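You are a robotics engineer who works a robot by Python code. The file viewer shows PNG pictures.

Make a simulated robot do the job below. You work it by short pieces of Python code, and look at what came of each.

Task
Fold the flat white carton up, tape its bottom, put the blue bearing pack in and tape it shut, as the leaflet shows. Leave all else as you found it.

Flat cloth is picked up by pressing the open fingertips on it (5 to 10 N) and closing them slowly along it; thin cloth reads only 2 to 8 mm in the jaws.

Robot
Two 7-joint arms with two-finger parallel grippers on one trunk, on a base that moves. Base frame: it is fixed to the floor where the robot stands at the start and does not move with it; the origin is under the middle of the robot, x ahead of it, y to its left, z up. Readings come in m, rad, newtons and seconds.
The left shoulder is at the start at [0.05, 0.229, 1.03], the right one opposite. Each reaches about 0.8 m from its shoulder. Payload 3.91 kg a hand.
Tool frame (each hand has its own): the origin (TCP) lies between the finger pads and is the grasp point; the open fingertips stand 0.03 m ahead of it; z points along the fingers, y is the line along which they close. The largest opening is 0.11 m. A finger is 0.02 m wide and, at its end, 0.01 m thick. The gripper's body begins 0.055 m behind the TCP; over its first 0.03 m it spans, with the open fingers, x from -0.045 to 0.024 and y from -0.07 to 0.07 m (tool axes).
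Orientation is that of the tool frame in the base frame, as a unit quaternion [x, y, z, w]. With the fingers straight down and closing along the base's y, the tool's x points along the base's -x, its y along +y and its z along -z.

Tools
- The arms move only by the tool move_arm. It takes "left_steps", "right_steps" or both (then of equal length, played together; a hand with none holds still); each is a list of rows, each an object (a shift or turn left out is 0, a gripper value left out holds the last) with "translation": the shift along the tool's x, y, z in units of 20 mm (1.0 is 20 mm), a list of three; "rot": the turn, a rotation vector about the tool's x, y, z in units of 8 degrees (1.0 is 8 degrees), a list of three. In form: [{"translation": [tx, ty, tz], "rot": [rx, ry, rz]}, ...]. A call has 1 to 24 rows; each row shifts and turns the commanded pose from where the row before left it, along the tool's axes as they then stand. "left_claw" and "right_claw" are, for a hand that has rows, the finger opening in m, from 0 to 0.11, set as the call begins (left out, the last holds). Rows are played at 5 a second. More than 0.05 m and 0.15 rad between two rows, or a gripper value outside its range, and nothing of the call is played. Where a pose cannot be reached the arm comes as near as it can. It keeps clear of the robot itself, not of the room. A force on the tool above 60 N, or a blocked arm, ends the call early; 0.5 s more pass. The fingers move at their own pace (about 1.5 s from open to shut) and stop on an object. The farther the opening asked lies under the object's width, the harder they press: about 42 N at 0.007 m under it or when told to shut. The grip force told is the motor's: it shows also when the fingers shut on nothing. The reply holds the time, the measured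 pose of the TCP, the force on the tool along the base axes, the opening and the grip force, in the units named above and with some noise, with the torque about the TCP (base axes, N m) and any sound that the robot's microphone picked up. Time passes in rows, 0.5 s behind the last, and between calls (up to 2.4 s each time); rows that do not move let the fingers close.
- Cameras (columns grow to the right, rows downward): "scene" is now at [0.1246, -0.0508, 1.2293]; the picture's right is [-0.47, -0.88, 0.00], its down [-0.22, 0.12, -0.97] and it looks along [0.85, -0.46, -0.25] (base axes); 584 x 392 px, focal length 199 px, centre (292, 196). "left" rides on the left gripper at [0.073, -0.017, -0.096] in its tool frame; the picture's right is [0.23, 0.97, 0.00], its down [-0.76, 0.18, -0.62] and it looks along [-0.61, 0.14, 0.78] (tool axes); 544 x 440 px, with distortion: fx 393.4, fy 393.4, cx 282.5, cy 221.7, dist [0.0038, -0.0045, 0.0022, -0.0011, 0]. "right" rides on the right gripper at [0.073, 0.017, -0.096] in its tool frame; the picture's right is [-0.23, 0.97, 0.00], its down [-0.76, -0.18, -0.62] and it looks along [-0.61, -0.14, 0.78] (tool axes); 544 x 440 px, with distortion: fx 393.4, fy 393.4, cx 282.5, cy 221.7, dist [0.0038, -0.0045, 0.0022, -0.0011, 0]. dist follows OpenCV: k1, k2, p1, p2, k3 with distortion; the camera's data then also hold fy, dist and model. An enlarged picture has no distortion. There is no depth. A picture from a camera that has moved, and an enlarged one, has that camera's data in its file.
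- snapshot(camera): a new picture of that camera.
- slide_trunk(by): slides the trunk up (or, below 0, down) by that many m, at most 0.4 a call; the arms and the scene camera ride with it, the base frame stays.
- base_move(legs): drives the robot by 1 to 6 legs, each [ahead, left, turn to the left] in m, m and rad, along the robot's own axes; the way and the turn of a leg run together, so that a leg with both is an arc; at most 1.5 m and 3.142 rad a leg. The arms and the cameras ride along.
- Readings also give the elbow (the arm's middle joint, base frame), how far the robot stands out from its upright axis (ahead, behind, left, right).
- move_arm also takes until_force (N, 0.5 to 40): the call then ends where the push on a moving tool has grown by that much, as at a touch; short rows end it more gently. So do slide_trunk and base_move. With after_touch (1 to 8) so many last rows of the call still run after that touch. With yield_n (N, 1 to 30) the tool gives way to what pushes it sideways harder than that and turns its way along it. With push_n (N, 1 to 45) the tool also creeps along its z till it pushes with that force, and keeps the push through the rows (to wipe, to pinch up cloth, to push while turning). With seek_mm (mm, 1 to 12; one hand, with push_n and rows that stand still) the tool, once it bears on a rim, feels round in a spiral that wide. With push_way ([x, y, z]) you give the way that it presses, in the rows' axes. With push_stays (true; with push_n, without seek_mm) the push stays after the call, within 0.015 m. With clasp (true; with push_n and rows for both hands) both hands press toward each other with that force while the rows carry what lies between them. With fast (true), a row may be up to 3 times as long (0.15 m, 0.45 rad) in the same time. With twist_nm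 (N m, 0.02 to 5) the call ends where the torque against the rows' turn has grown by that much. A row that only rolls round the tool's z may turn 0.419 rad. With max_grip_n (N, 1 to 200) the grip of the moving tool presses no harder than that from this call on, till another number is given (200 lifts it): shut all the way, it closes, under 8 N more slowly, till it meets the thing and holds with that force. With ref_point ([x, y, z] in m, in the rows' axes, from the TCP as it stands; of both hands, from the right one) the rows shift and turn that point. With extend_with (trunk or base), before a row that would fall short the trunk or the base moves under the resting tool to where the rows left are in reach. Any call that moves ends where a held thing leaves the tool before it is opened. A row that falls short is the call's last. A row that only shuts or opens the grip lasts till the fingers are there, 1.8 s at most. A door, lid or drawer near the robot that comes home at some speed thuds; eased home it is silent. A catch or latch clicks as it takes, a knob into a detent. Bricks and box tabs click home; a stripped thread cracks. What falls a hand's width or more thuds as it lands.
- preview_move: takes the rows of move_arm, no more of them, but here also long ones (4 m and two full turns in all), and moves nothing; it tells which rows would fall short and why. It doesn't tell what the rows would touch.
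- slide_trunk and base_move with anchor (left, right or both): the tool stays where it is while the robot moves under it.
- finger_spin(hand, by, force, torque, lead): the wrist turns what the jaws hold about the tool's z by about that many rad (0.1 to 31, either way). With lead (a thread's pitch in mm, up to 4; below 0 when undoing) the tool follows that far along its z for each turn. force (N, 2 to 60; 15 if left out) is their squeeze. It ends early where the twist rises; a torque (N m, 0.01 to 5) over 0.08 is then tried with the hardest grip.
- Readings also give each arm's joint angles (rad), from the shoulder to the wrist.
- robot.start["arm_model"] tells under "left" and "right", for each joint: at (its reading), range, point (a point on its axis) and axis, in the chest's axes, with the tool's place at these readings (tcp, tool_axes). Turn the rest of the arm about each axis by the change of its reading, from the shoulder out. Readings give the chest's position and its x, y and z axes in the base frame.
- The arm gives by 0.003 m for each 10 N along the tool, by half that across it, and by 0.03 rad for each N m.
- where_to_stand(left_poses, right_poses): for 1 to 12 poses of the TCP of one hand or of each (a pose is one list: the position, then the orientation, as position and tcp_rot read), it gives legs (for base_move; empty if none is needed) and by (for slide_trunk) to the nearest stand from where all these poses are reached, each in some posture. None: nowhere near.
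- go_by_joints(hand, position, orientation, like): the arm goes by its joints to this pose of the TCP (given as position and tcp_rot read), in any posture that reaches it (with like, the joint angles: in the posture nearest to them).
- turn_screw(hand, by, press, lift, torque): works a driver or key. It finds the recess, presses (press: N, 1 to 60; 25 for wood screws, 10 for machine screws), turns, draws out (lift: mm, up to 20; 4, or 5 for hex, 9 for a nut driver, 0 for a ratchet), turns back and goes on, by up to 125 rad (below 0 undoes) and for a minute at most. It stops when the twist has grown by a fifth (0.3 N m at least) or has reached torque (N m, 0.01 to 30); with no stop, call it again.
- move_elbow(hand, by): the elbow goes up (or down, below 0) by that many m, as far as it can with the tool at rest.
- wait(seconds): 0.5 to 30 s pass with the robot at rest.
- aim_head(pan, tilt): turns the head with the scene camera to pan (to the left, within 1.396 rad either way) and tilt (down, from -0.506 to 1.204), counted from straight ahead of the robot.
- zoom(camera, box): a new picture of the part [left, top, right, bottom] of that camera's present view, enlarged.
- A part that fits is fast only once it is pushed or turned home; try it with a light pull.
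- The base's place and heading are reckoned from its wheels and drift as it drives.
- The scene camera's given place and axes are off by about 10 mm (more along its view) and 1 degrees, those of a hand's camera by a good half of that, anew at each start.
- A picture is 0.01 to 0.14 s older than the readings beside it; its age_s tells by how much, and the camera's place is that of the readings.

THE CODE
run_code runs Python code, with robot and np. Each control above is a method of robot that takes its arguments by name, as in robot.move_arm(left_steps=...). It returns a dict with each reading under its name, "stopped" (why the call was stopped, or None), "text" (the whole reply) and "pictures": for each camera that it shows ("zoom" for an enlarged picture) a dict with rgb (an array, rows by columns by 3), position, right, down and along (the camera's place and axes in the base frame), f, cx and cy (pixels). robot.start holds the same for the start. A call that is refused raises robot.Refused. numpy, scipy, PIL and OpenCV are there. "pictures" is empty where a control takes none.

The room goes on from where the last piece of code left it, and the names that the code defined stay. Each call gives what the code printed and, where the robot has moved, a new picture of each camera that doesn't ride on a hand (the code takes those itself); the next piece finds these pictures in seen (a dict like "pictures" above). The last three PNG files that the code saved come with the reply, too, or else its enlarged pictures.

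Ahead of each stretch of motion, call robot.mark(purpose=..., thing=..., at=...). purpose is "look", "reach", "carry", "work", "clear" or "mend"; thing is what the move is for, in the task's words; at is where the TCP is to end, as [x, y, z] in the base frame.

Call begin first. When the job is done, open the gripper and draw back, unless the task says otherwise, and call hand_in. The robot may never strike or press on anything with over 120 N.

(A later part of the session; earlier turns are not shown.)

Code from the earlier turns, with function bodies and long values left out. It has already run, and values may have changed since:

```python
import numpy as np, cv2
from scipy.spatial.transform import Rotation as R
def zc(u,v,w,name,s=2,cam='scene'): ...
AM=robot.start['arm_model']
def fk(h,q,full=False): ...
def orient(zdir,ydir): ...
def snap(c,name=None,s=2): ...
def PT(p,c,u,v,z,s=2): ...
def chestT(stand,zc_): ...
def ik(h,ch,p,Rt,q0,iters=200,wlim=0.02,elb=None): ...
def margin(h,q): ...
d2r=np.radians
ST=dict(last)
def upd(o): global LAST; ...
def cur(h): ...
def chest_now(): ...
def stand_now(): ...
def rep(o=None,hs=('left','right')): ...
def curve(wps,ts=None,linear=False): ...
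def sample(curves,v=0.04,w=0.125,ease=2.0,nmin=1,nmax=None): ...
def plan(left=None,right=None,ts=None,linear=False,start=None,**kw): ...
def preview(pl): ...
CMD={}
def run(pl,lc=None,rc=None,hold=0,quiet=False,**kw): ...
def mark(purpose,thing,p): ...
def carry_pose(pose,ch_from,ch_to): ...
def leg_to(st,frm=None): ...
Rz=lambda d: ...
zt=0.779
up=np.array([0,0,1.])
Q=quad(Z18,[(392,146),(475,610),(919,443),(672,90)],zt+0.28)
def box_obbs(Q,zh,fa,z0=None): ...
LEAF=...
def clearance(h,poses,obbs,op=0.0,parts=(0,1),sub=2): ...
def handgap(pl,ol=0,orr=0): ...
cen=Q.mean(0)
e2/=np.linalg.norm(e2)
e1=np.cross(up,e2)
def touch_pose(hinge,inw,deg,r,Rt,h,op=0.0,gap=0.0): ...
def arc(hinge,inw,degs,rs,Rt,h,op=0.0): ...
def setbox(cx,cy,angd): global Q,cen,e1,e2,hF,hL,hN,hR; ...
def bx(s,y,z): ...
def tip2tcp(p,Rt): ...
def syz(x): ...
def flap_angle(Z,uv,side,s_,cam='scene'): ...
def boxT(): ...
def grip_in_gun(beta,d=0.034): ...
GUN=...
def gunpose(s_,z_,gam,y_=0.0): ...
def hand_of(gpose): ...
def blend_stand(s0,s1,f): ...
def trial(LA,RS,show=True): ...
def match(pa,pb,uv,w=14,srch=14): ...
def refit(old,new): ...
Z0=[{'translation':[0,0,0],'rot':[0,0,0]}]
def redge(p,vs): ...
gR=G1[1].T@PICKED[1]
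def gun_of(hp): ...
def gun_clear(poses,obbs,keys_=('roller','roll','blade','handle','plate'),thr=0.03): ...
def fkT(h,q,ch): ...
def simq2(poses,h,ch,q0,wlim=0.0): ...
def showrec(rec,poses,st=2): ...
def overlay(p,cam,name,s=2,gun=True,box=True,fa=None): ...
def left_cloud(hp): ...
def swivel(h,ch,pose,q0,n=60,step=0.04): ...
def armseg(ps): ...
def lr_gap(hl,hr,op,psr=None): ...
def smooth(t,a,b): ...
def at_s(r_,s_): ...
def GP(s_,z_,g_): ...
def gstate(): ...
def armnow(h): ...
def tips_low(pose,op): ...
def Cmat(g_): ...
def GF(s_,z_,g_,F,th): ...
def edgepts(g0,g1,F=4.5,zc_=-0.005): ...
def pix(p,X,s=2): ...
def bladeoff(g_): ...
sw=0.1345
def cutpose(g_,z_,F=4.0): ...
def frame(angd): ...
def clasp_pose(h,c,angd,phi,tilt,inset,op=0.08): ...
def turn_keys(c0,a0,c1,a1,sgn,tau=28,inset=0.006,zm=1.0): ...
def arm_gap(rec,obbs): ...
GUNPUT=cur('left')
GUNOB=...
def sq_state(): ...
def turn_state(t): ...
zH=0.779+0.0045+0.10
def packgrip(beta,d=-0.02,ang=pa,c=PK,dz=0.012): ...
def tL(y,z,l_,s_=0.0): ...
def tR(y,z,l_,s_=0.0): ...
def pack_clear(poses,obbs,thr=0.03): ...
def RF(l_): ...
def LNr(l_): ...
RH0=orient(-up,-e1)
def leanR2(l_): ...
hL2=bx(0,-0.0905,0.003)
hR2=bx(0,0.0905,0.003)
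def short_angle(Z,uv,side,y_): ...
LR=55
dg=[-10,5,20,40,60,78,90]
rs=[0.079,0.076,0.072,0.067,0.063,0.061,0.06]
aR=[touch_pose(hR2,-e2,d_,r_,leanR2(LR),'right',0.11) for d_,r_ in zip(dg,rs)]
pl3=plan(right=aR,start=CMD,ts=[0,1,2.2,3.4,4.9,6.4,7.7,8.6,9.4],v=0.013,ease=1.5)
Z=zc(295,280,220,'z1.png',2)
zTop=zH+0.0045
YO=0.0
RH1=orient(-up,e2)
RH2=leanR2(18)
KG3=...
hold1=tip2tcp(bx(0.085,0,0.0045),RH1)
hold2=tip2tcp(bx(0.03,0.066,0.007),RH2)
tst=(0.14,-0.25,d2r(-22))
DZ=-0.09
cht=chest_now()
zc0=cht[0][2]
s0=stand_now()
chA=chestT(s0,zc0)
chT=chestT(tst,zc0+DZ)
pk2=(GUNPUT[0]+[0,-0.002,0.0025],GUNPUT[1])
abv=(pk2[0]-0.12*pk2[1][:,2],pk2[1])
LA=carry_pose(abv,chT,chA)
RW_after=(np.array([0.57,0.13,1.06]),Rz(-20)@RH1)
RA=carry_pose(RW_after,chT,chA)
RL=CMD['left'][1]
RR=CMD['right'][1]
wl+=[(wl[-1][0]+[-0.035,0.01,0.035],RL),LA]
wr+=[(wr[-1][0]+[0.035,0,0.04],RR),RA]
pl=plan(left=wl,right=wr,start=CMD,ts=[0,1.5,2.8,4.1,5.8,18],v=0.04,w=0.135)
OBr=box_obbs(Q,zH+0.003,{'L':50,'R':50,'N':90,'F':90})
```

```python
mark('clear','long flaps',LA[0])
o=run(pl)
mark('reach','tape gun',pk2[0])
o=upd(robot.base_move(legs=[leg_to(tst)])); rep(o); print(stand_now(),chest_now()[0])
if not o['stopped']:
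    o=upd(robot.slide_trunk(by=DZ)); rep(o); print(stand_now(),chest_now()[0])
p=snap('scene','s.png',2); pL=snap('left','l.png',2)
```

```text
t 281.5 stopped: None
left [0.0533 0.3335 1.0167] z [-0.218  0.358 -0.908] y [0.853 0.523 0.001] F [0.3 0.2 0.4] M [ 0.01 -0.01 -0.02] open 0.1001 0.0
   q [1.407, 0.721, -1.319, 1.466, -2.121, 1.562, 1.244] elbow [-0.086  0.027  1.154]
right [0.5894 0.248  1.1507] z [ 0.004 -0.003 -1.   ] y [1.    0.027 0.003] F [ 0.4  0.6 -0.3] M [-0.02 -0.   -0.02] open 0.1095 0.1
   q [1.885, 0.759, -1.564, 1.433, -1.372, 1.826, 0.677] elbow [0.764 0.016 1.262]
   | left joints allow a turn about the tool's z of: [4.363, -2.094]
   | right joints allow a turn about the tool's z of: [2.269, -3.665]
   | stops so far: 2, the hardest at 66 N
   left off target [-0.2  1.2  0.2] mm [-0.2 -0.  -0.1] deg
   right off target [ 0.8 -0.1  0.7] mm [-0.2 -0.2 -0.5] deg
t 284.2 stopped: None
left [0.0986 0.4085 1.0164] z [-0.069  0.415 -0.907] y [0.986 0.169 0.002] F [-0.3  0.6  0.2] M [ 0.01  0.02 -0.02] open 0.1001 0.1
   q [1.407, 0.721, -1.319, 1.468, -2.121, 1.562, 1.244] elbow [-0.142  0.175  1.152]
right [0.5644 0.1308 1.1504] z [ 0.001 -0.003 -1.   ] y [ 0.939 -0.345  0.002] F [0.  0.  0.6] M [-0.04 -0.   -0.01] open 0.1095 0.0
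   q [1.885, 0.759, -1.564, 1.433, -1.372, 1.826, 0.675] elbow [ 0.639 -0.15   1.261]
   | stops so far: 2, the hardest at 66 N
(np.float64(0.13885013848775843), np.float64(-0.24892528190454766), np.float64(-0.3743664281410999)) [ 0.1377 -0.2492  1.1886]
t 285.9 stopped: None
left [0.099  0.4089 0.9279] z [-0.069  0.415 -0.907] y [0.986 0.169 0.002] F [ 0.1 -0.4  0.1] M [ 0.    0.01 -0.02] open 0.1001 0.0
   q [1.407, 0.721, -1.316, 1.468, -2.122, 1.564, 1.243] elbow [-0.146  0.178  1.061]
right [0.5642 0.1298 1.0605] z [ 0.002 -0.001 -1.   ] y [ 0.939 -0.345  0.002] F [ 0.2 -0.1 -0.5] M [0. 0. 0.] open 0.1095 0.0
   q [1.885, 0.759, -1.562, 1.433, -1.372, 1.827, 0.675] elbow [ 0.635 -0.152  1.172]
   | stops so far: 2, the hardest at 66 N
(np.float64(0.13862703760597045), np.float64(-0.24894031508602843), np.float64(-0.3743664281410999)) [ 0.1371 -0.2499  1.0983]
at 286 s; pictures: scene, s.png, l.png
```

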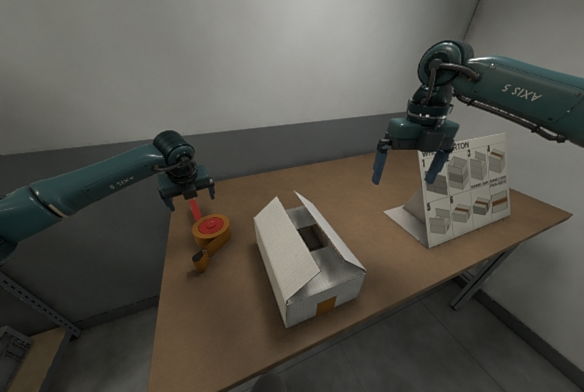

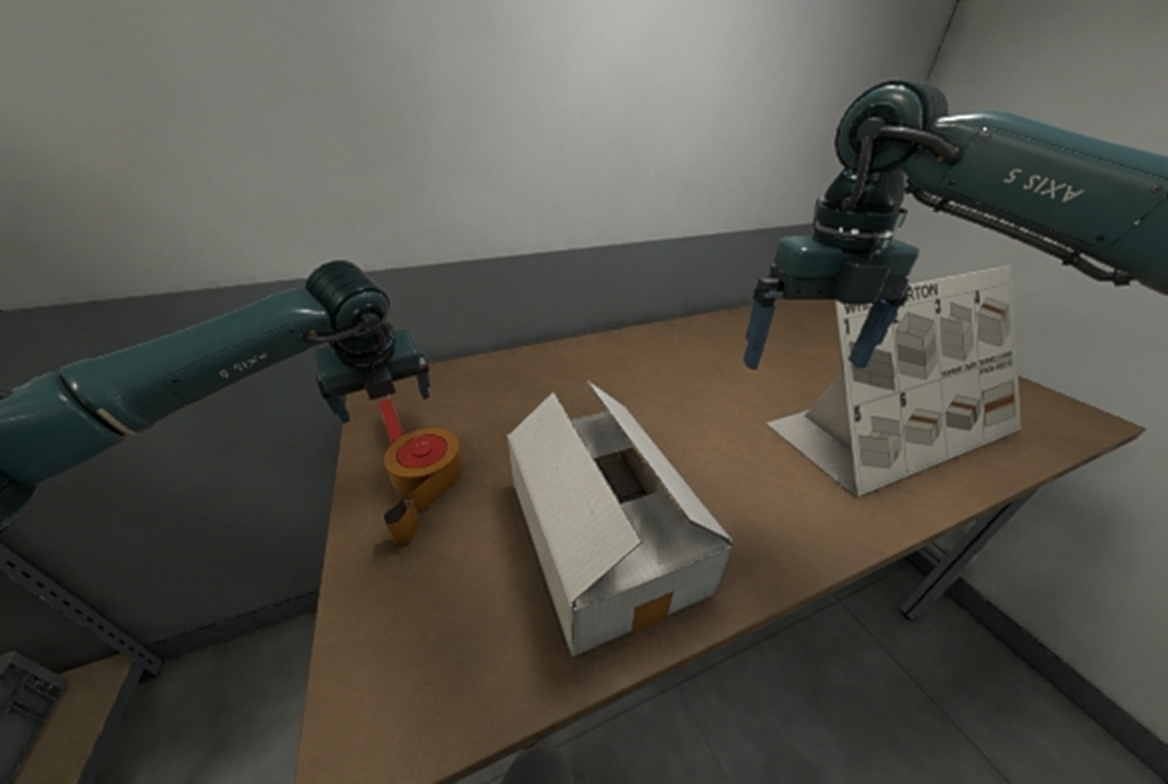

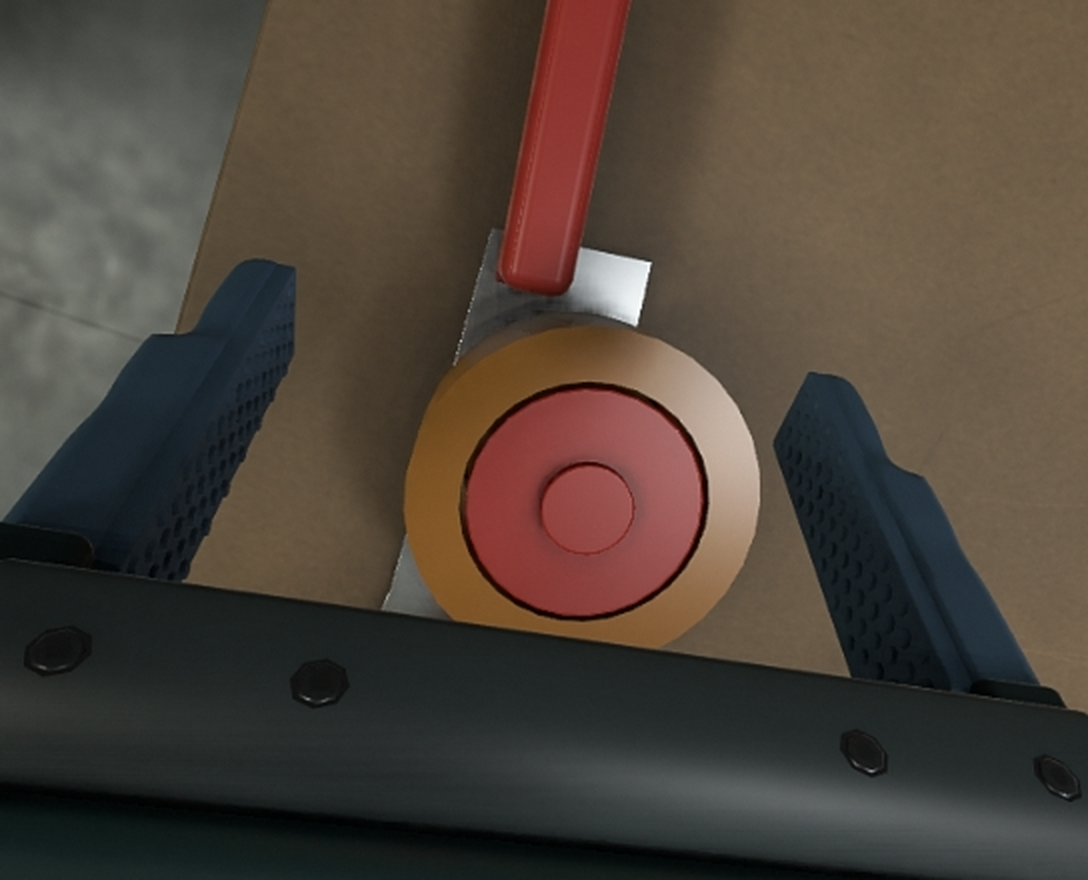

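```python
print('front',[PT(p,'scene',u,v,zt)[:2].round(4).tolist() for u,v in [(440,780),(700,652),(1000,500),(1143,428)]],'left',[PT(p,'scene',u,v,zt)[:2].round(4).tolist() for u,v in [(297,780),(325,560)]],PT(pL,'left',176,332,zt),PT(pL,'left',270,2,zt),'leaf',PT(p,'scene',768,424,zt))
pc=[PT(pL,'left',492,230,0.783),PT(pL,'left',651,262,0.783)]; print(pc,np.degrees(np.arctan2(*(pc[1]-pc[0])[[1,0]])),'hub',PT(pL,'left',587,508,0.843))
E=redge(pL,range(5,125,10))
Lp=np.array([PT(pL,'left',l,v,0.80,1)[:2] for l,r_,v in E]); Rp=np.array([PT(pL,'left',r_,v,0.822,1)[:2] for l,r_,v in E])
for X in (Lp,Rp):
    k=np.polyfit(X[:,1]-0.46,X[:,0],1); print(np.degrees(np.arctan2(1,k[0])).round(2),k[1].round(4),end=' | ')
Z=zc(310,258,170,'z1.png',2); overlay(Z,'scene','z1.png',gun=False)
```

```text
front [[0.1114, -0.0009], [0.3842, -0.0005], [0.9353, 0.0052], [1.3886, 0.0094]] left [[-0.0049, 0.0458], [-0.0075, 0.2735]] [-0.0097  0.3753  0.779 ] [-0.0099  0.4823  0.779 ] leaf [0.7366 0.2799 0.779 ]
[array([0.0756, 0.4439, 0.783 ]), array([0.129 , 0.4538, 0.783 ])] 10.509873316962281 hub [0.1262 0.3816 0.843 ]
99.67 0.0772 | 99.37 0.0976 |
at 286 s; pictures: z1.png
```

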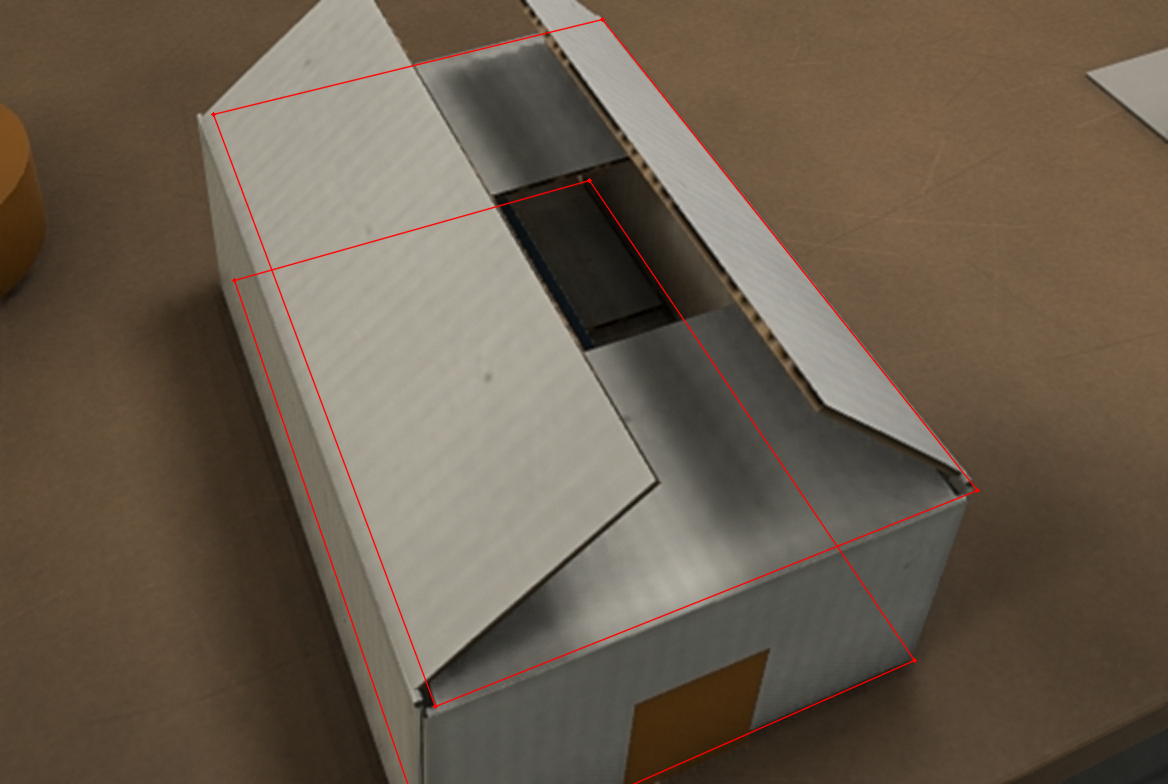

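```python
c=cur('left'); pk2=(np.array([0.088,0.4567,0.8175]),Rz(-0.2)@c[1])
pl=plan(left=[(pk2[0]-0.04*pk2[1][:,2],pk2[1]),pk2],ts=[0,2,3.3],v=0.028,ease=1.5)
mark('reach','tape gun',pk2[0])
o=run(pl,lc=0.048)
pLa=snap('left')
E=redge(pLa,range(5,140,10)); mid=np.mean([np.polyfit(X[:,1]-cur('left')[0][1],X[:,0],1)[1] for X in (np.array([PT(pLa,'left',l,v,0.80,1)[:2] for l,r_,v in E]),np.array([PT(pLa,'left',r_,v,0.822,1)[:2] for l,r_,v in E]))]); print('handle off',mid-cur('left')[0][0])
if abs(mid-cur('left')[0][0])<0.005:
    o=upd(robot.move_arm(left_steps=Z0,left_claw=0.0)); rep(o,('left',))
pLb=snap('left','l.png',2); Zg=zc(205,235,90,'z1.png',2)
gp=np.array([0.0024,0.196,0.0075]); overlay(Zg,'scene','z1.png',box=False)
```

```text
t 287.5 stopped: None
left [0.0862 0.456  0.8158] z [-0.071  0.415 -0.907] y [0.985 0.17  0.001] F [-0.3 -0.2  0.3] M [0.   0.03 0.03] open 0.0477 0.0
   q [1.251, 0.627, -1.363, 1.159, -2.204, 1.283, 1.138] elbow [-0.12   0.174  1.02 ]
   | left joints allow a turn about the tool's z of: [4.189, -2.269]
   | stops so far: 2, the hardest at 66 N
   left off target [-1.8 -0.7 -1.7] mm [0.  0.1 0.3] deg
handle off -6.806122950064886e-06
t 288.2 stopped: None
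left [0.086  0.4562 0.8159] z [-0.071  0.413 -0.908] y [ 0.986  0.169 -0.   ] F [ 0.8 -0.7 -0.2] M [-0.01  0.03 -0.03] open 0.0218 41.7
   q [1.251, 0.627, -1.365, 1.159, -2.206, 1.283, 1.136] elbow [-0.12   0.174  1.02 ]
   | left_mean force: [-0.07, 0.01, 0.17]
   | right_mean force: [-0.02, 0.02, 0.03]
   | left joints allow a turn about the tool's z of: [4.189, -2.269]
   | stops so far: 2, the hardest at 66 N
at 288 s; pictures: scene, l.png, z1.png
```

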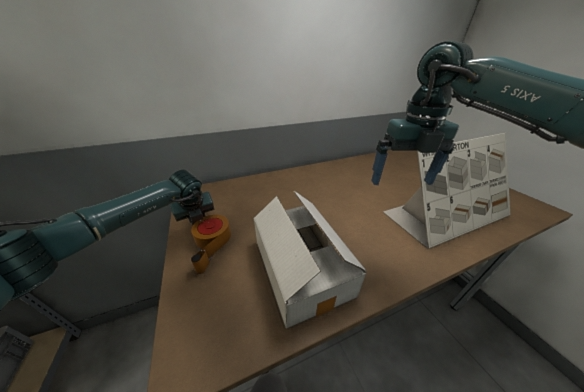

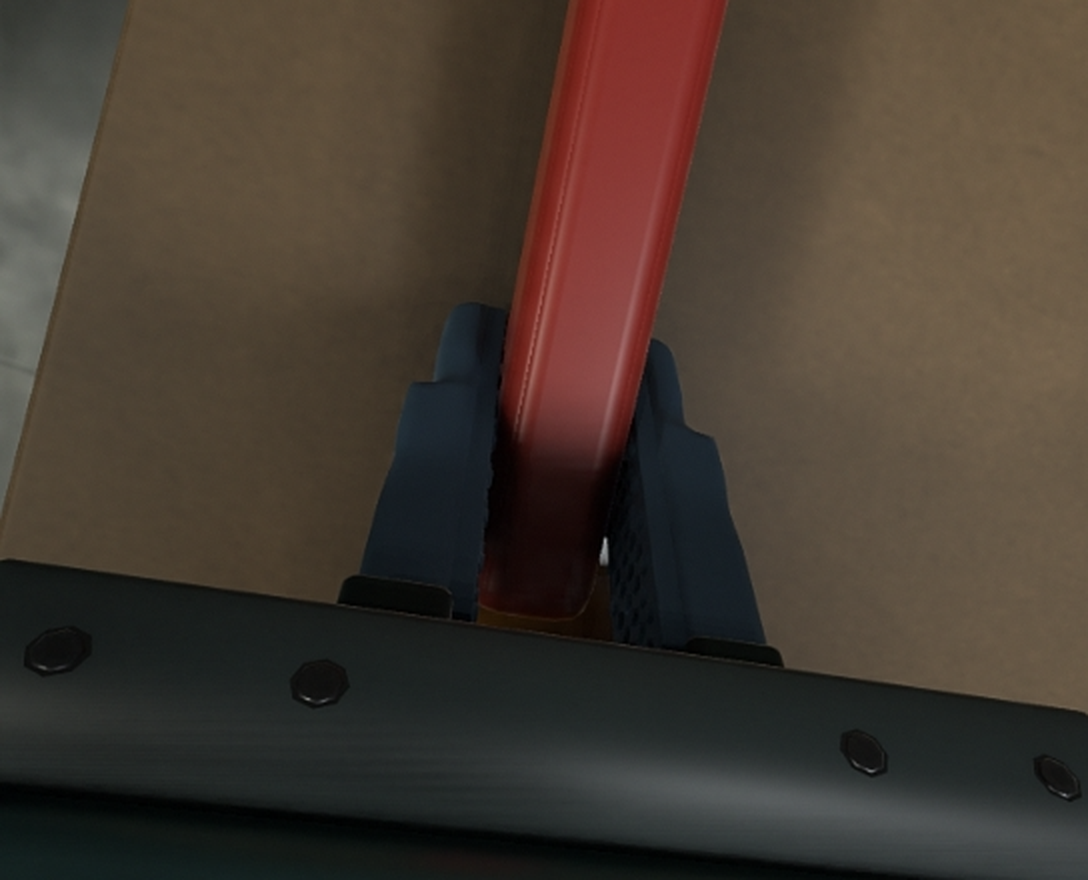

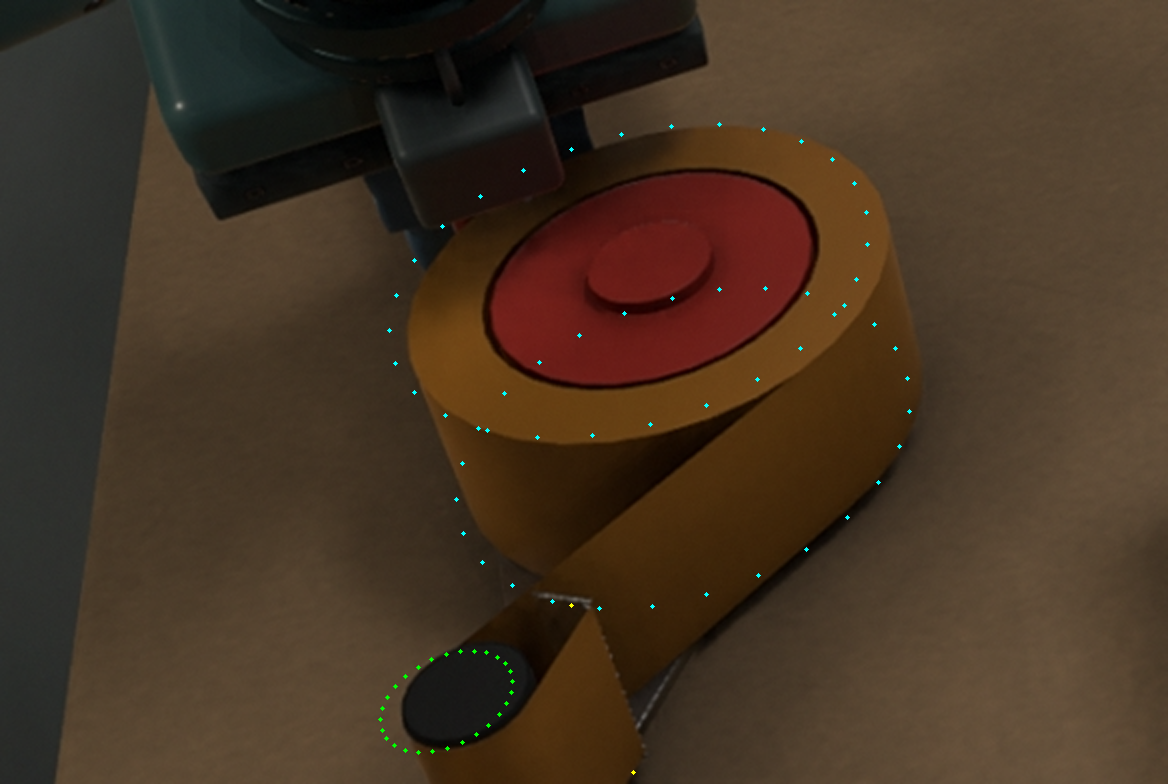

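```python
import inspect
print('gp',gp,'gR',gR.round(3)); print('RH0',RH0.round(3)); print('RH1',RH1.round(3)); print('RH2',RH2.round(3)); print('cen',cen,e1,e2,zH,zTop,sw,YO)
print({k:(np.array(v).shape,np.array(v).min(0).round(3),np.array(v).max(0).round(3)) for k,v in GUN.items()})
print('LEAF',LEAF); print('range',AM['left']['range'])
rep(); print(chest_now(),stand_now())
ps=snap('scene'); overlay(ps,'scene','a.png'); pl_=snap('left','b.png'); pr=snap('right'); overlay(pr,'right','c.png',gun=False)
```

```text
gp [0.0024 0.196  0.0075] gR [[-0.146  0.987 -0.069]
 [ 0.893  0.161  0.419]
 [ 0.425 -0.    -0.905]]
RH0 [[ 1.    -0.004 -0.   ]
 [-0.004 -1.    -0.   ]
 [ 0.     0.    -1.   ]]
RH1 [[ 0.004  1.    -0.   ]
 [ 1.    -0.004 -0.   ]
 [-0.     0.    -1.   ]]
RH2 [[ 0.951 -0.004 -0.309]
 [-0.004 -1.     0.001]
 [-0.309  0.    -0.951]]
cen [0.3489 0.1739 0.8835] [0.0038 1.     0.    ] [ 1.     -0.0038  0.    ] 0.8835 0.8879999999999999 0.1345 0.0
{'roller': ((84, 3), array([-0.012, -0.012, -0.027]), array([0.012, 0.012, 0.027])), 'roll': ((84, 3), array([-0.011,  0.061, -0.028]), array([0.095, 0.167, 0.028])), 'blade': ((3, 3), array([ 0.024,  0.016, -0.027]), array([0.024, 0.016, 0.027])), 'handle': ((32, 3), array([-0.026,  0.161, -0.012]), array([0.016, 0.288, 0.021])), 'plate': ((48, 3), array([-0.012,  0.   , -0.029]), array([ 0.04 ,  0.185, -0.029]))}
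LEAF {'leaf': (array([0.948, 0.163, 0.91 ]), array([[ 1.    , -0.    ,  0.    ],
       [ 0.    ,  0.8634,  0.5045],
       [-0.    , -0.5045,  0.8634]]), array([0.212, 0.003, 0.152])), 'leafprop': (array([0.948, 0.19 , 0.85 ]), array([[1., 0., 0.],
       [0., 1., 0.],
       [0., 0., 1.]]), array([0.19, 0.07, 0.07])), 'table': (array([0.7  , 0.375, 0.764]), array([[1., 0., 0.],
       [0., 1., 0.],
       [0., 0., 1.]]), array([0.7  , 0.375, 0.015]))}
range [[-1.15192, 2.96706], [-0.40143, 2.56563], [-2.56563, 2.56563], [0.03491, 2.51327], [-2.86234, 2.86234], [-2.00713, 2.00713], [-3.00197, 3.00197]]
t 288.2 stopped: None
left [0.086  0.4562 0.8159] z [-0.071  0.413 -0.908] y [ 0.986  0.169 -0.   ] F [ 0.8 -0.7 -0.2] M [-0.01  0.03 -0.03] open 0.0218 41.7
   q [1.251, 0.627, -1.365, 1.159, -2.206, 1.283, 1.136] elbow [-0.12   0.174  1.02 ]
right [0.564  0.1313 1.0597] z [ 0.001 -0.003 -1.   ] y [ 0.938 -0.347  0.002] F [-0.4  0.2 -0.3] M [0.04 0.01 0.02] open 0.1095 0.0
   q [1.883, 0.759, -1.562, 1.433, -1.372, 1.826, 0.675] elbow [ 0.635 -0.152  1.172]
   | left_mean force: [-0.07, 0.01, 0.17]
   | right_mean force: [-0.02, 0.02, 0.03]
   | left joints allow a turn about the tool's z of: [4.189, -2.269]
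   | stops so far: 2, the hardest at 66 N
(array([ 0.1372, -0.2498,  1.0983]), array([[ 0.3684, -0.9297,  0.    ],
       [ 0.9297,  0.3684,  0.    ],
       [ 0.    ,  0.    ,  1.    ]])) (np.float64(0.13866564450973573), np.float64(-0.2488480680970171), np.float64(-0.3743664281410999))
at 288 s; pictures: a.png, b.png, c.png
```

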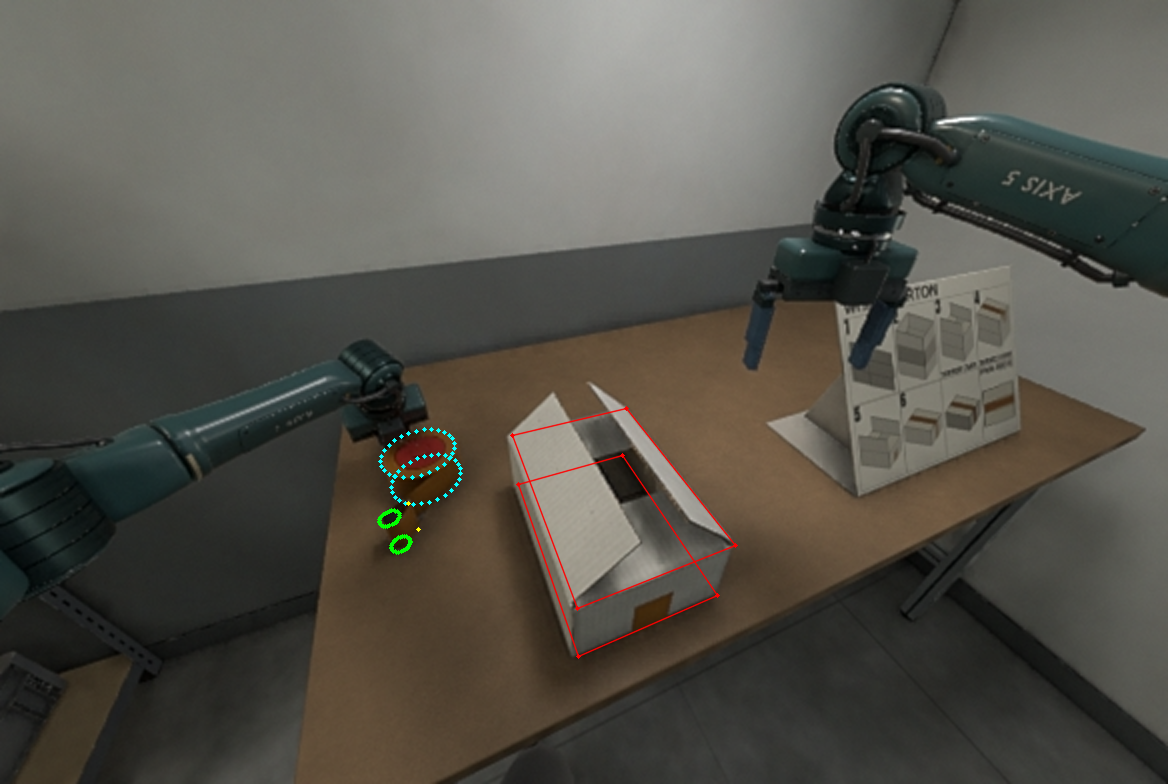

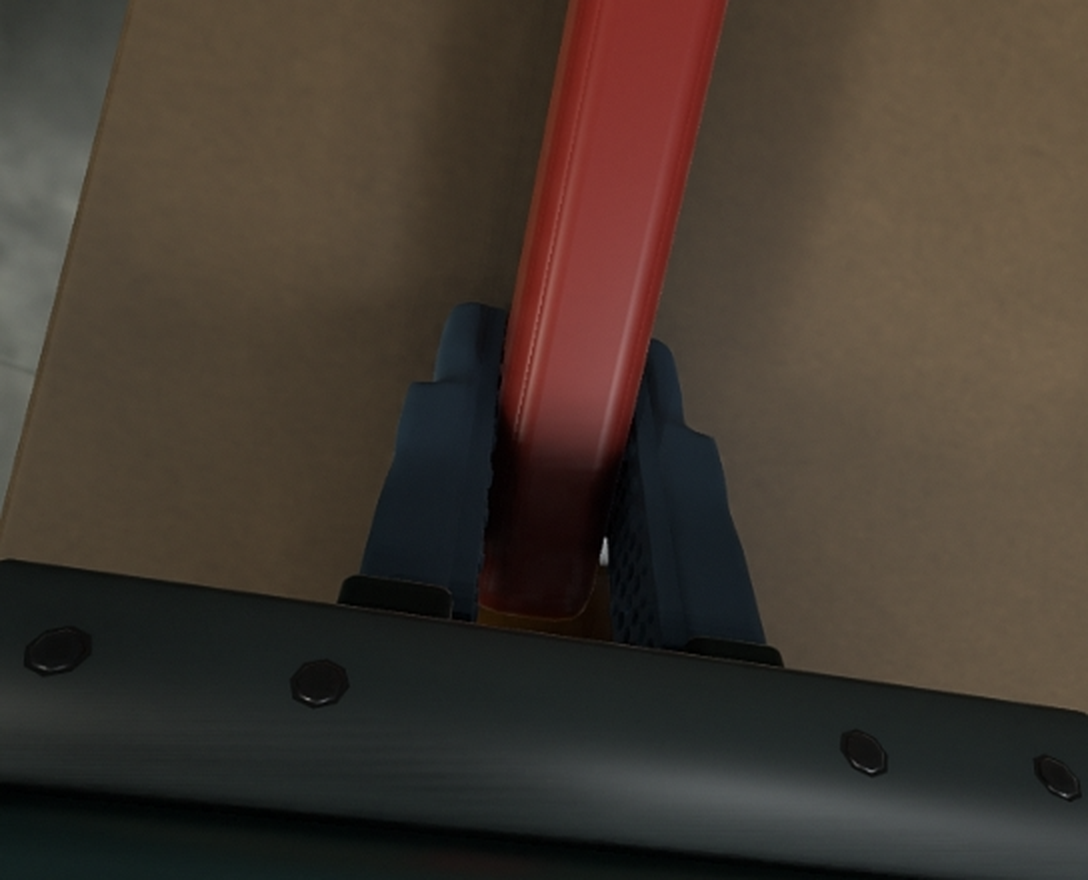

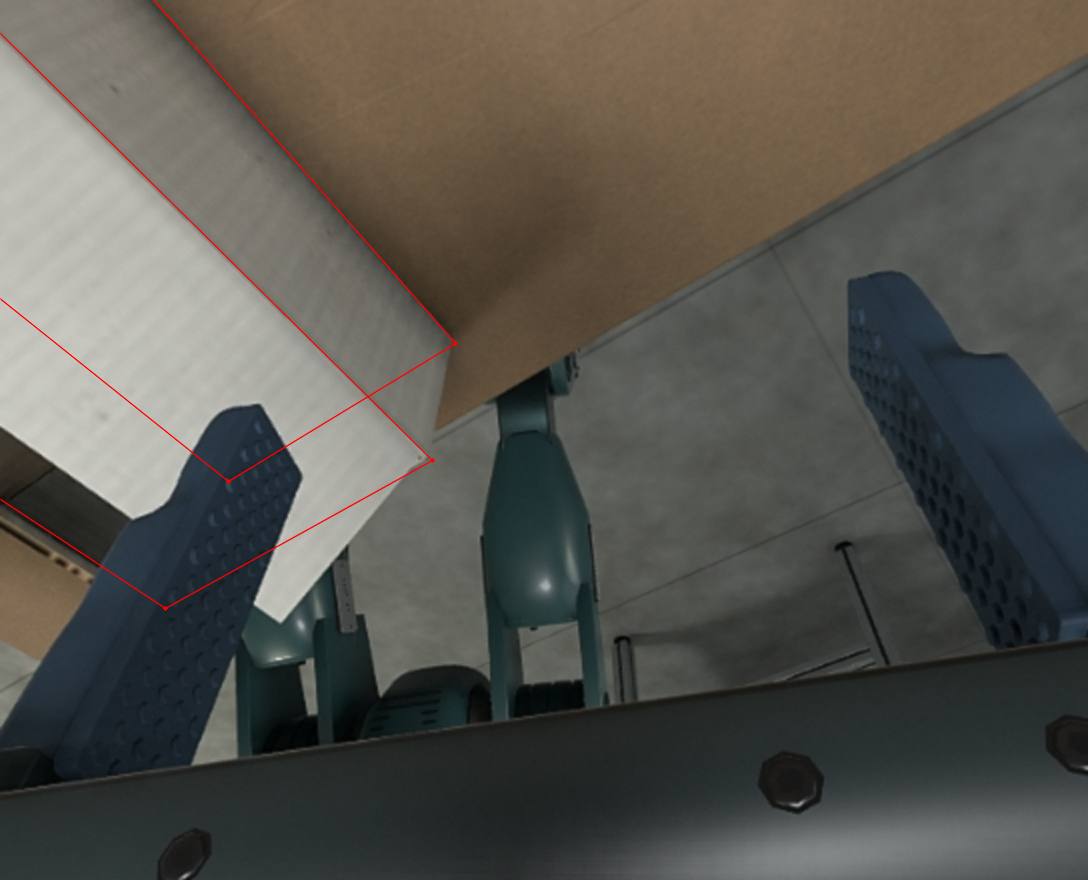

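```python
z1=zc(322,290,110,'a.png'); overlay(z1,'scene','a.png',gun=False)
z2=zc(290,215,110,'b.png'); overlay(z2,'scene','b.png',gun=False)
z3=zc(215,240,110,'c.png'); overlay(z3,'scene','c.png',box=False)
```

```text
at 288 s; pictures: a.png, b.png, c.png
```

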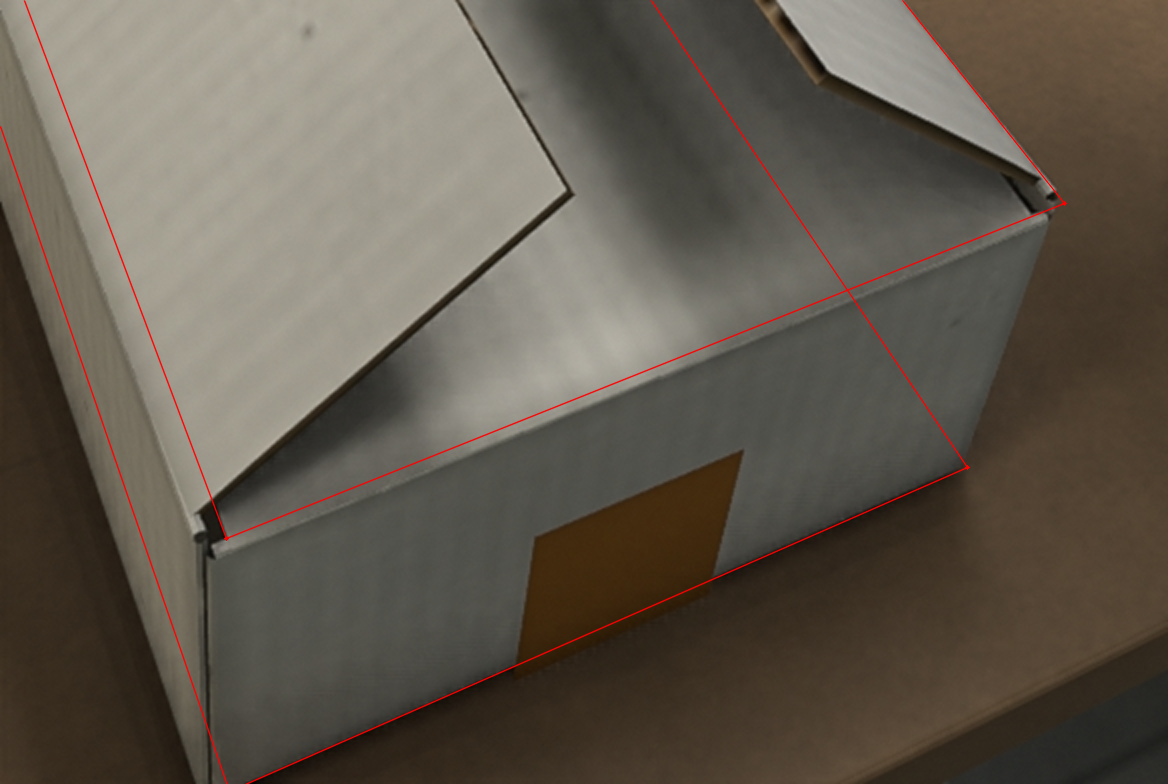

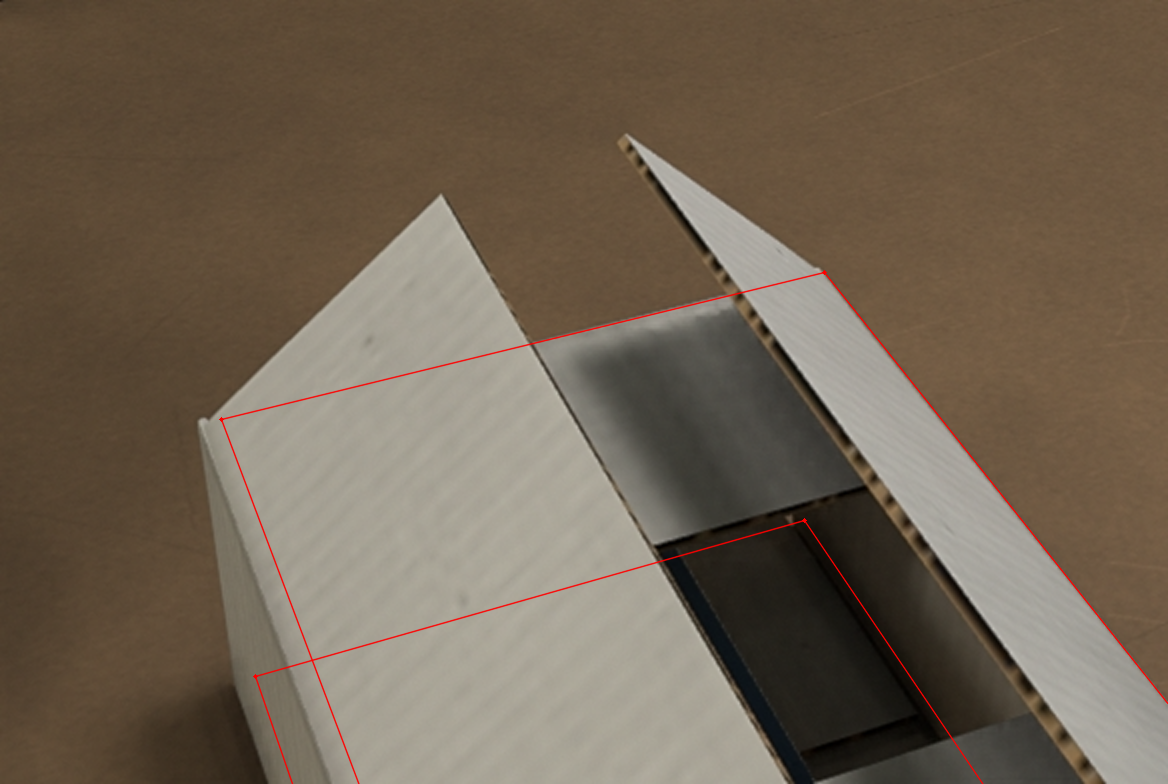

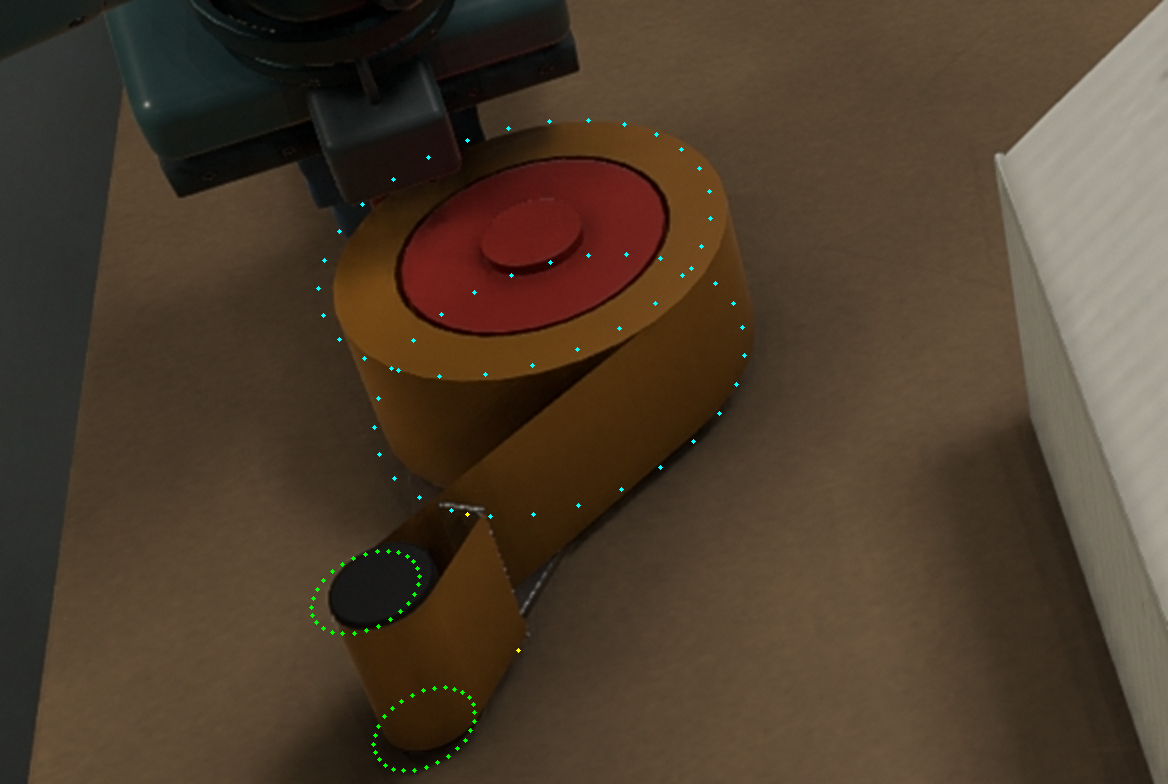

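```python
gp=np.array([0.0024,0.195,0.0068])
setbox(0.3470,0.1739,-0.2)
ch=chest_now(); qL0=np.array(ST['left_joint angles']); L0=cur('left')
print('fk err',(fkT('left',qL0,ch)[0]-L0[0]).round(4))
OBopen=box_obbs(Q,zH,{'L':40,'R':40,'N':90,'F':90}); OBall={**OBopen,**LEAF}
def ss(t,a,b): u=np.clip((t-a)/(b-a),0,1); return u*u*(3-2*u)
def flip_path(tg,lift=0.07,w6=(0.0,0.65),w5=(0.4,1.0),w14=(0,1),qseed=[1.9,0.6,-1.9,1.9,-0.6,-0.75,0],n=16):
    La=(L0[0]+[0,0,lift],L0[1]); qa,e,_=ik('left',ch,*La,qL0,wlim=0)
    qb,e2_,_=ik('left',ch,*GP(*tg),qseed,wlim=0.004)
    wps=[La]
    for t in np.linspace(0,1,n+1)[1:]:
        f=np.array([smooth(t,*w14)]*4+[smooth(t,*w5),smooth(t,*w6),smooth(t,*w5)]); wps.append(fkT('left',qa+(qb-qa)*f,ch))
    return wps,qa,qb
for tg in [(0,0.14,55),(-0.06,0.13,63),(-0.10,0.118,70)]:
    wps,qa,qb=flip_path(tg)
    print(tg,'qa',qa.round(2),'qb',qb.round(2))
    pl=plan(left=wps,v=0.04,w=0.125)
    for wl in(0,0.004):
        rec=simq2(pl['left'],'left',ch,qL0,wl); print(' n',len(pl['left']),'end q',rec[-1][0].round(2),'maxerr',max(r[1] for r in rec).round(4),'maxdq',np.abs(np.diff([r[0] for r in rec],axis=0)).max(0).round(2))
    print(' gun',gun_clear(pl['left'][4:],OBall),'hand',clearance('left',pl['left'][4:],OBall,0.022),'arm',{k:v for k,v in arm_gap(rec,OBall).items() if v<0.06})
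    if tg[0]==-0.06: showrec(rec,pl['left'])
```

```text
fk err [ 0.0015 -0.0003 -0.0004]
(0, 0.14, 55) qa [ 1.36  0.66 -1.33  1.22 -2.15  1.42  1.11] qb [ 1.79  0.66 -1.74  1.78 -0.91 -0.44  0.29]
 n 23 end q [ 1.61  0.67 -1.51  1.78 -0.78 -0.33  0.03] maxerr 0.0 maxdq [0.28 0.17 0.45 0.09 0.33 0.36 0.32]
 n 23 end q [ 1.6   0.67 -1.5   1.78 -0.77 -0.32  0.01] maxerr 0.0 maxdq [0.26 0.16 0.41 0.09 0.39 0.33 0.34]
 gun {('roller', 'wL'): (0.008, 9), ('roller', 'fL'): (-0.001, 11), ('roller', 'wF'): (0.007, 9), ('roller', 'fF'): (0.007, 9), ('roll', 'fL'): (0.018, 9), ('blade', 'wL'): (0.021, 7), ('blade', 'fL'): (-0.0, 11), ('blade', 'wF'): (0.021, 7), ('blade', 'fF'): (0.023, 7), ('plate', 'wL'): (0.013, 8), ('plate', 'fL'): (-0.002, 11), ('plate', 'wF'): (0.012, 8), ('plate', 'fF'): (0.014, 8)} hand {} arm {}
(-0.06, 0.13, 63) qa [ 1.36  0.66 -1.33  1.22 -2.15  1.42  1.11] qb [ 1.91  0.65 -1.85  2.04 -0.72 -0.66  0.01]
 n 26 end q [ 1.58  0.68 -1.48  2.04 -0.55 -0.5  -0.38] maxerr 0.0 maxdq [0.27 0.21 0.36 0.1  0.33 0.38 0.28]
 n 26 end q [ 1.57  0.68 -1.47  2.04 -0.54 -0.5  -0.4 ] maxerr 0.0 maxdq [0.27 0.2  0.35 0.1  0.32 0.37 0.38]
 gun {('roller', 'wL'): (0.006, 9), ('roller', 'fL'): (-0.002, 10), ('roller', 'wF'): (0.008, 9), ('roller', 'fF'): (0.005, 9), ('roll', 'fL'): (0.006, 8), ('blade', 'wL'): (0.015, 7), ('blade', 'fL'): (-0.001, 10), ('blade', 'wF'): (0.016, 7), ('blade', 'fF'): (0.017, 7), ('plate', 'wL'): (0.008, 8), ('plate', 'fL'): (-0.002, 10), ('plate', 'wF'): (0.009, 8), ('plate', 'fF'): (0.009, 9)} hand {} arm {}
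   [ 1.26  0.63 -1.39  1.16 -2.19  1.27  1.14] 0.0 elb [-0.12  0.18  1.02] tcp [0.09 0.46 0.82] roller [0.09 0.26 0.81]
   [ 1.35  0.66 -1.41  1.2  -2.13  1.33  1.14] 0.0 elb [-0.13  0.18  1.04] tcp [0.09 0.46 0.86] roller [0.09 0.26 0.85]
   [ 1.42  0.68 -1.41  1.27 -2.11  1.26  1.12] 0.0 elb [-0.13  0.18  1.06] tcp [0.11 0.46 0.9 ] roller [0.1  0.27 0.88]
   [ 1.43  0.66 -1.4   1.31 -2.14  1.07  1.11] 0.0 elb [-0.13  0.18  1.06] tcp [0.16 0.47 0.93] roller [0.13 0.29 0.88]
   [ 1.43  0.65 -1.38  1.36 -2.16  0.88  1.09] 0.0 elb [-0.12  0.18  1.07] tcp [0.21 0.46 0.96] roller [0.16 0.3  0.88]
   [ 1.42  0.65 -1.34  1.42 -2.18  0.7   1.06] 0.0 elb [-0.12  0.18  1.06] tcp [0.26 0.45 1.  ] roller [0.19 0.3  0.89]
   [ 1.4   0.64 -1.3   1.47 -2.15  0.52  0.99] 0.0 elb [-0.12  0.18  1.06] tcp [0.29 0.42 1.04] roller [0.23 0.3  0.91]
   [ 1.4   0.63 -1.28  1.53 -2.05  0.34  0.86] 0.0 elb [-0.12  0.18  1.06] tcp [0.32 0.38 1.08] roller [0.26 0.28 0.92]
   [ 1.5   0.65 -1.42  1.58 -1.64  0.08  0.54] 0.0 elb [-0.12  0.18  1.08] tcp [0.34 0.33 1.12] roller [0.29 0.26 0.95]
   [ 1.19  0.54 -0.96  1.65 -1.27  0.22 -0.06] 0.0 elb [-0.1   0.17  1.01] tcp [0.35 0.29 1.16] roller [0.32 0.22 0.98]
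   [ 1.02  0.4  -0.69  1.71 -1.13  0.26 -0.31] 0.0 elb [-0.06  0.16  0.96] tcp [0.34 0.25 1.21] roller [0.35 0.19 1.02]
   [ 1.16  0.53 -0.95  1.86 -1.11 -0.13 -0.15] 0.0 elb [-0.1   0.17  1.  ] tcp [0.33 0.22 1.23] roller [0.37 0.15 1.05]
   [ 1.54  0.67 -1.43  2.02 -0.6  -0.47 -0.37] 0.0 elb [-0.13  0.18  1.09] tcp [0.34 0.2  1.2 ] roller [0.35 0.12 1.02]
   [ 1.57  0.68 -1.47  2.04 -0.54 -0.5  -0.4 ] 0.0 elb [-0.13  0.18  1.1 ] tcp [0.34 0.2  1.19] roller [0.35 0.11 1.02]
(-0.1, 0.118, 70) qa [ 1.36  0.66 -1.33  1.22 -2.15  1.42  1.11] qb [ 1.96  0.6  -1.9   2.19 -0.66 -0.83 -0.18]
 n 29 end q [ 1.51  0.64 -1.43  2.19 -0.48 -0.62 -0.66] maxerr 0.0 maxdq [0.27 0.19 0.35 0.1  0.28 0.35 0.28]
 n 29 end q [ 1.49  0.64 -1.41  2.19 -0.47 -0.61 -0.68] maxerr 0.0 maxdq [0.26 0.18 0.34 0.1  0.4  0.33 0.43]
 gun {('roller', 'wL'): (0.004, 8), ('roller', 'fL'): (-0.002, 9), ('roller', 'fR'): (0.026, 15), ('roller', 'wF'): (0.011, 8), ('roller', 'fF'): (0.002, 9), ('roll', 'fL'): (0.001, 7), ('blade', 'wL'): (0.013, 7), ('blade', 'fL'): (-0.002, 9), ('blade', 'wF'): (0.017, 7), ('blade', 'fF'): (0.013, 7), ('plate', 'wL'): (0.004, 8), ('plate', 'fL'): (-0.002, 9), ('plate', 'fR'): (0.029, 15), ('plate', 'wF'): (0.012, 8), ('plate', 'fF'): (0.006, 8)} hand {} arm {}
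at 288 s; pictures: none, as the robot has not moved
```

```python
import time
TAIL=[(-0.10,0.118,70),(-0.16,0.08,80),(-0.17,0.01,90),(-0.165,-0.046,93)]
def qlen(poses): 
    return np.r_[0,np.cumsum([max(np.linalg.norm(b[0]-a[0])/0.04,R.from_matrix(a[1].T@b[1]).magnitude()/0.125) for a,b in zip(poses[:-1],poses[1:])])]
def build(x):
    lift,dx,s_,z_,g_,a6,b6,a5,b5,b14,el=x
    La=(L0[0]+[dx,0,lift],L0[1]); qa,e,_=ik('left',ch,*La,qL0,wlim=0)
    qb,e2_,_=ik('left',ch,*GP(s_,z_,g_),[1.9+el,0.6,-1.9-el,1.9,-0.6,-0.75,0],wlim=0)
    wps=[L0,(L0[0]+[0,0,0.035],L0[1]),La]
    for t in np.linspace(0,1,9)[1:]:
        f=np.array([smooth(t,0,b14)]*4+[smooth(t,a5,b5),smooth(t,a6,b6),smooth(t,a5,b5)]); wps.append(fkT('left',qa+(qb-qa)*f,ch))
    wps+=[GP(*k) for k in TAIL if k[0]<s_-0.03 or k[1]<0.1]
    return wps
def smoothpl(wps,v=0.04,w=0.125,sig=0.9,ease=2.0):
    cv=curve(wps,qlen(wps)); L=qlen(wps)[-1]; N=int(L*4)+1; s=np.linspace(0,1,N); p,r_=cv(s); qq=r_.as_quat()
    for i in range(1,N):
        if qq[i]@qq[i-1]<0: qq[i]*=-1
    from scipy.ndimage import gaussian_filter1d
    def g(a):
        k=min(N-1,int(sig*4*4)+1); ext=np.vstack([2*a[0]-a[k:0:-1],a,2*a[-1]-a[-2:-k-2:-1]]); return gaussian_filter1d(ext,sig*4,axis=0)[k:k+N]
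    p=g(p); Rm=R.from_quat(g(qq)).as_matrix()
    return curve(list(zip(p,Rm)),None,True)
def smin(h,q):
    t,Rq,ps,ax=fk(h,q,True); J=np.vstack([np.cross(ax,t-ps).T,0.3*ax.T]); return np.linalg.svd(J)[1][-1]
OBs={k:OBall[k] for k in('wL','fL','fR','wF','wN')}
def evalx(x,verbose=False):
    wps=build(x); pl=sample({'left':smoothpl(wps)}); P_=pl['left']
    rec=simq2(P_,'left',ch,qL0,0.0); qs=np.array([r[0] for r in rec]); dq=np.abs(np.diff(qs,axis=0))
    gc=gun_clear(P_[:-4],OBs,thr=1); cl=min(v[0] for v in gc.values()); sm=min(smin('left',q) for q in qs)
    tv=dq.sum(0)
    cost=len(P_)+tv[:3].sum()*3+tv[4:].sum()*1.5+600*max(0,0.03-cl)+300*max(0,0.06-sm)+(50 if qs[-1,5]>0 else 0)+500*max(r[1] for r in rec)+40*max(0,dq.max()-0.22)
    if verbose: print('n',len(P_),'cl',cl,'smin',round(sm,3),'tv',tv.round(2),'maxdq',dq.max(0).round(2),'end',qs[-1].round(2),'cost',round(cost,1)); return pl,rec
    return cost
rng=np.random.default_rng(0)
lo=np.array([0.07,-0.02,-0.12,0.11,45,0,0.4,0,0.4,0.4,-0.3]); hi=np.array([0.22,0.05,0.03,0.2,75,0.6,1.0,0.6,1.0,1.0,0.3])
t0=time.time(); res=[]
while time.time()-t0<50:
    x=lo+(hi-lo)*rng.random(11)
    if x[6]-x[5]<0.3 or x[8]-x[7]<0.3: continue
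    res.append((evalx(x),x))
res.sort(key=lambda r:r[0]); print(len(res))
for c,x in res[:6]: print(x.round(2)); evalx(x,True)
```

```text
Traceback (most recent call last):
  File "code189", line 40, in <module>
    res.append((evalx(x),x))
                ~~~~~^^^
  File "code189", line 27, in evalx
    wps=build(x); pl=sample({'left':smoothpl(wps)}); P_=pl['left']
                                    ~~~~~~~~^^^^^
  File "code189", line 15, in smoothpl
    cv=curve(wps,qlen(wps)); L=qlen(wps)[-1]; N=int(L*4)+1; s=np.linspace(0,1,N); p,r_=cv(s); qq=r_.as_quat()
  File "code18", line 30, in curve
    Pp=np.array([w[0] for w in wps],float); sl=Slerp(ts,R.from_matrix([w[1] for w in wps]))
                                               ~~~~~^^^^^^^^^^^^^^^^^^^^^^^^^^^^^^^^^^^^^^^
ValueError: Times must be in strictly increasing order.
at 288 s; pictures: none, as the robot has not moved
```

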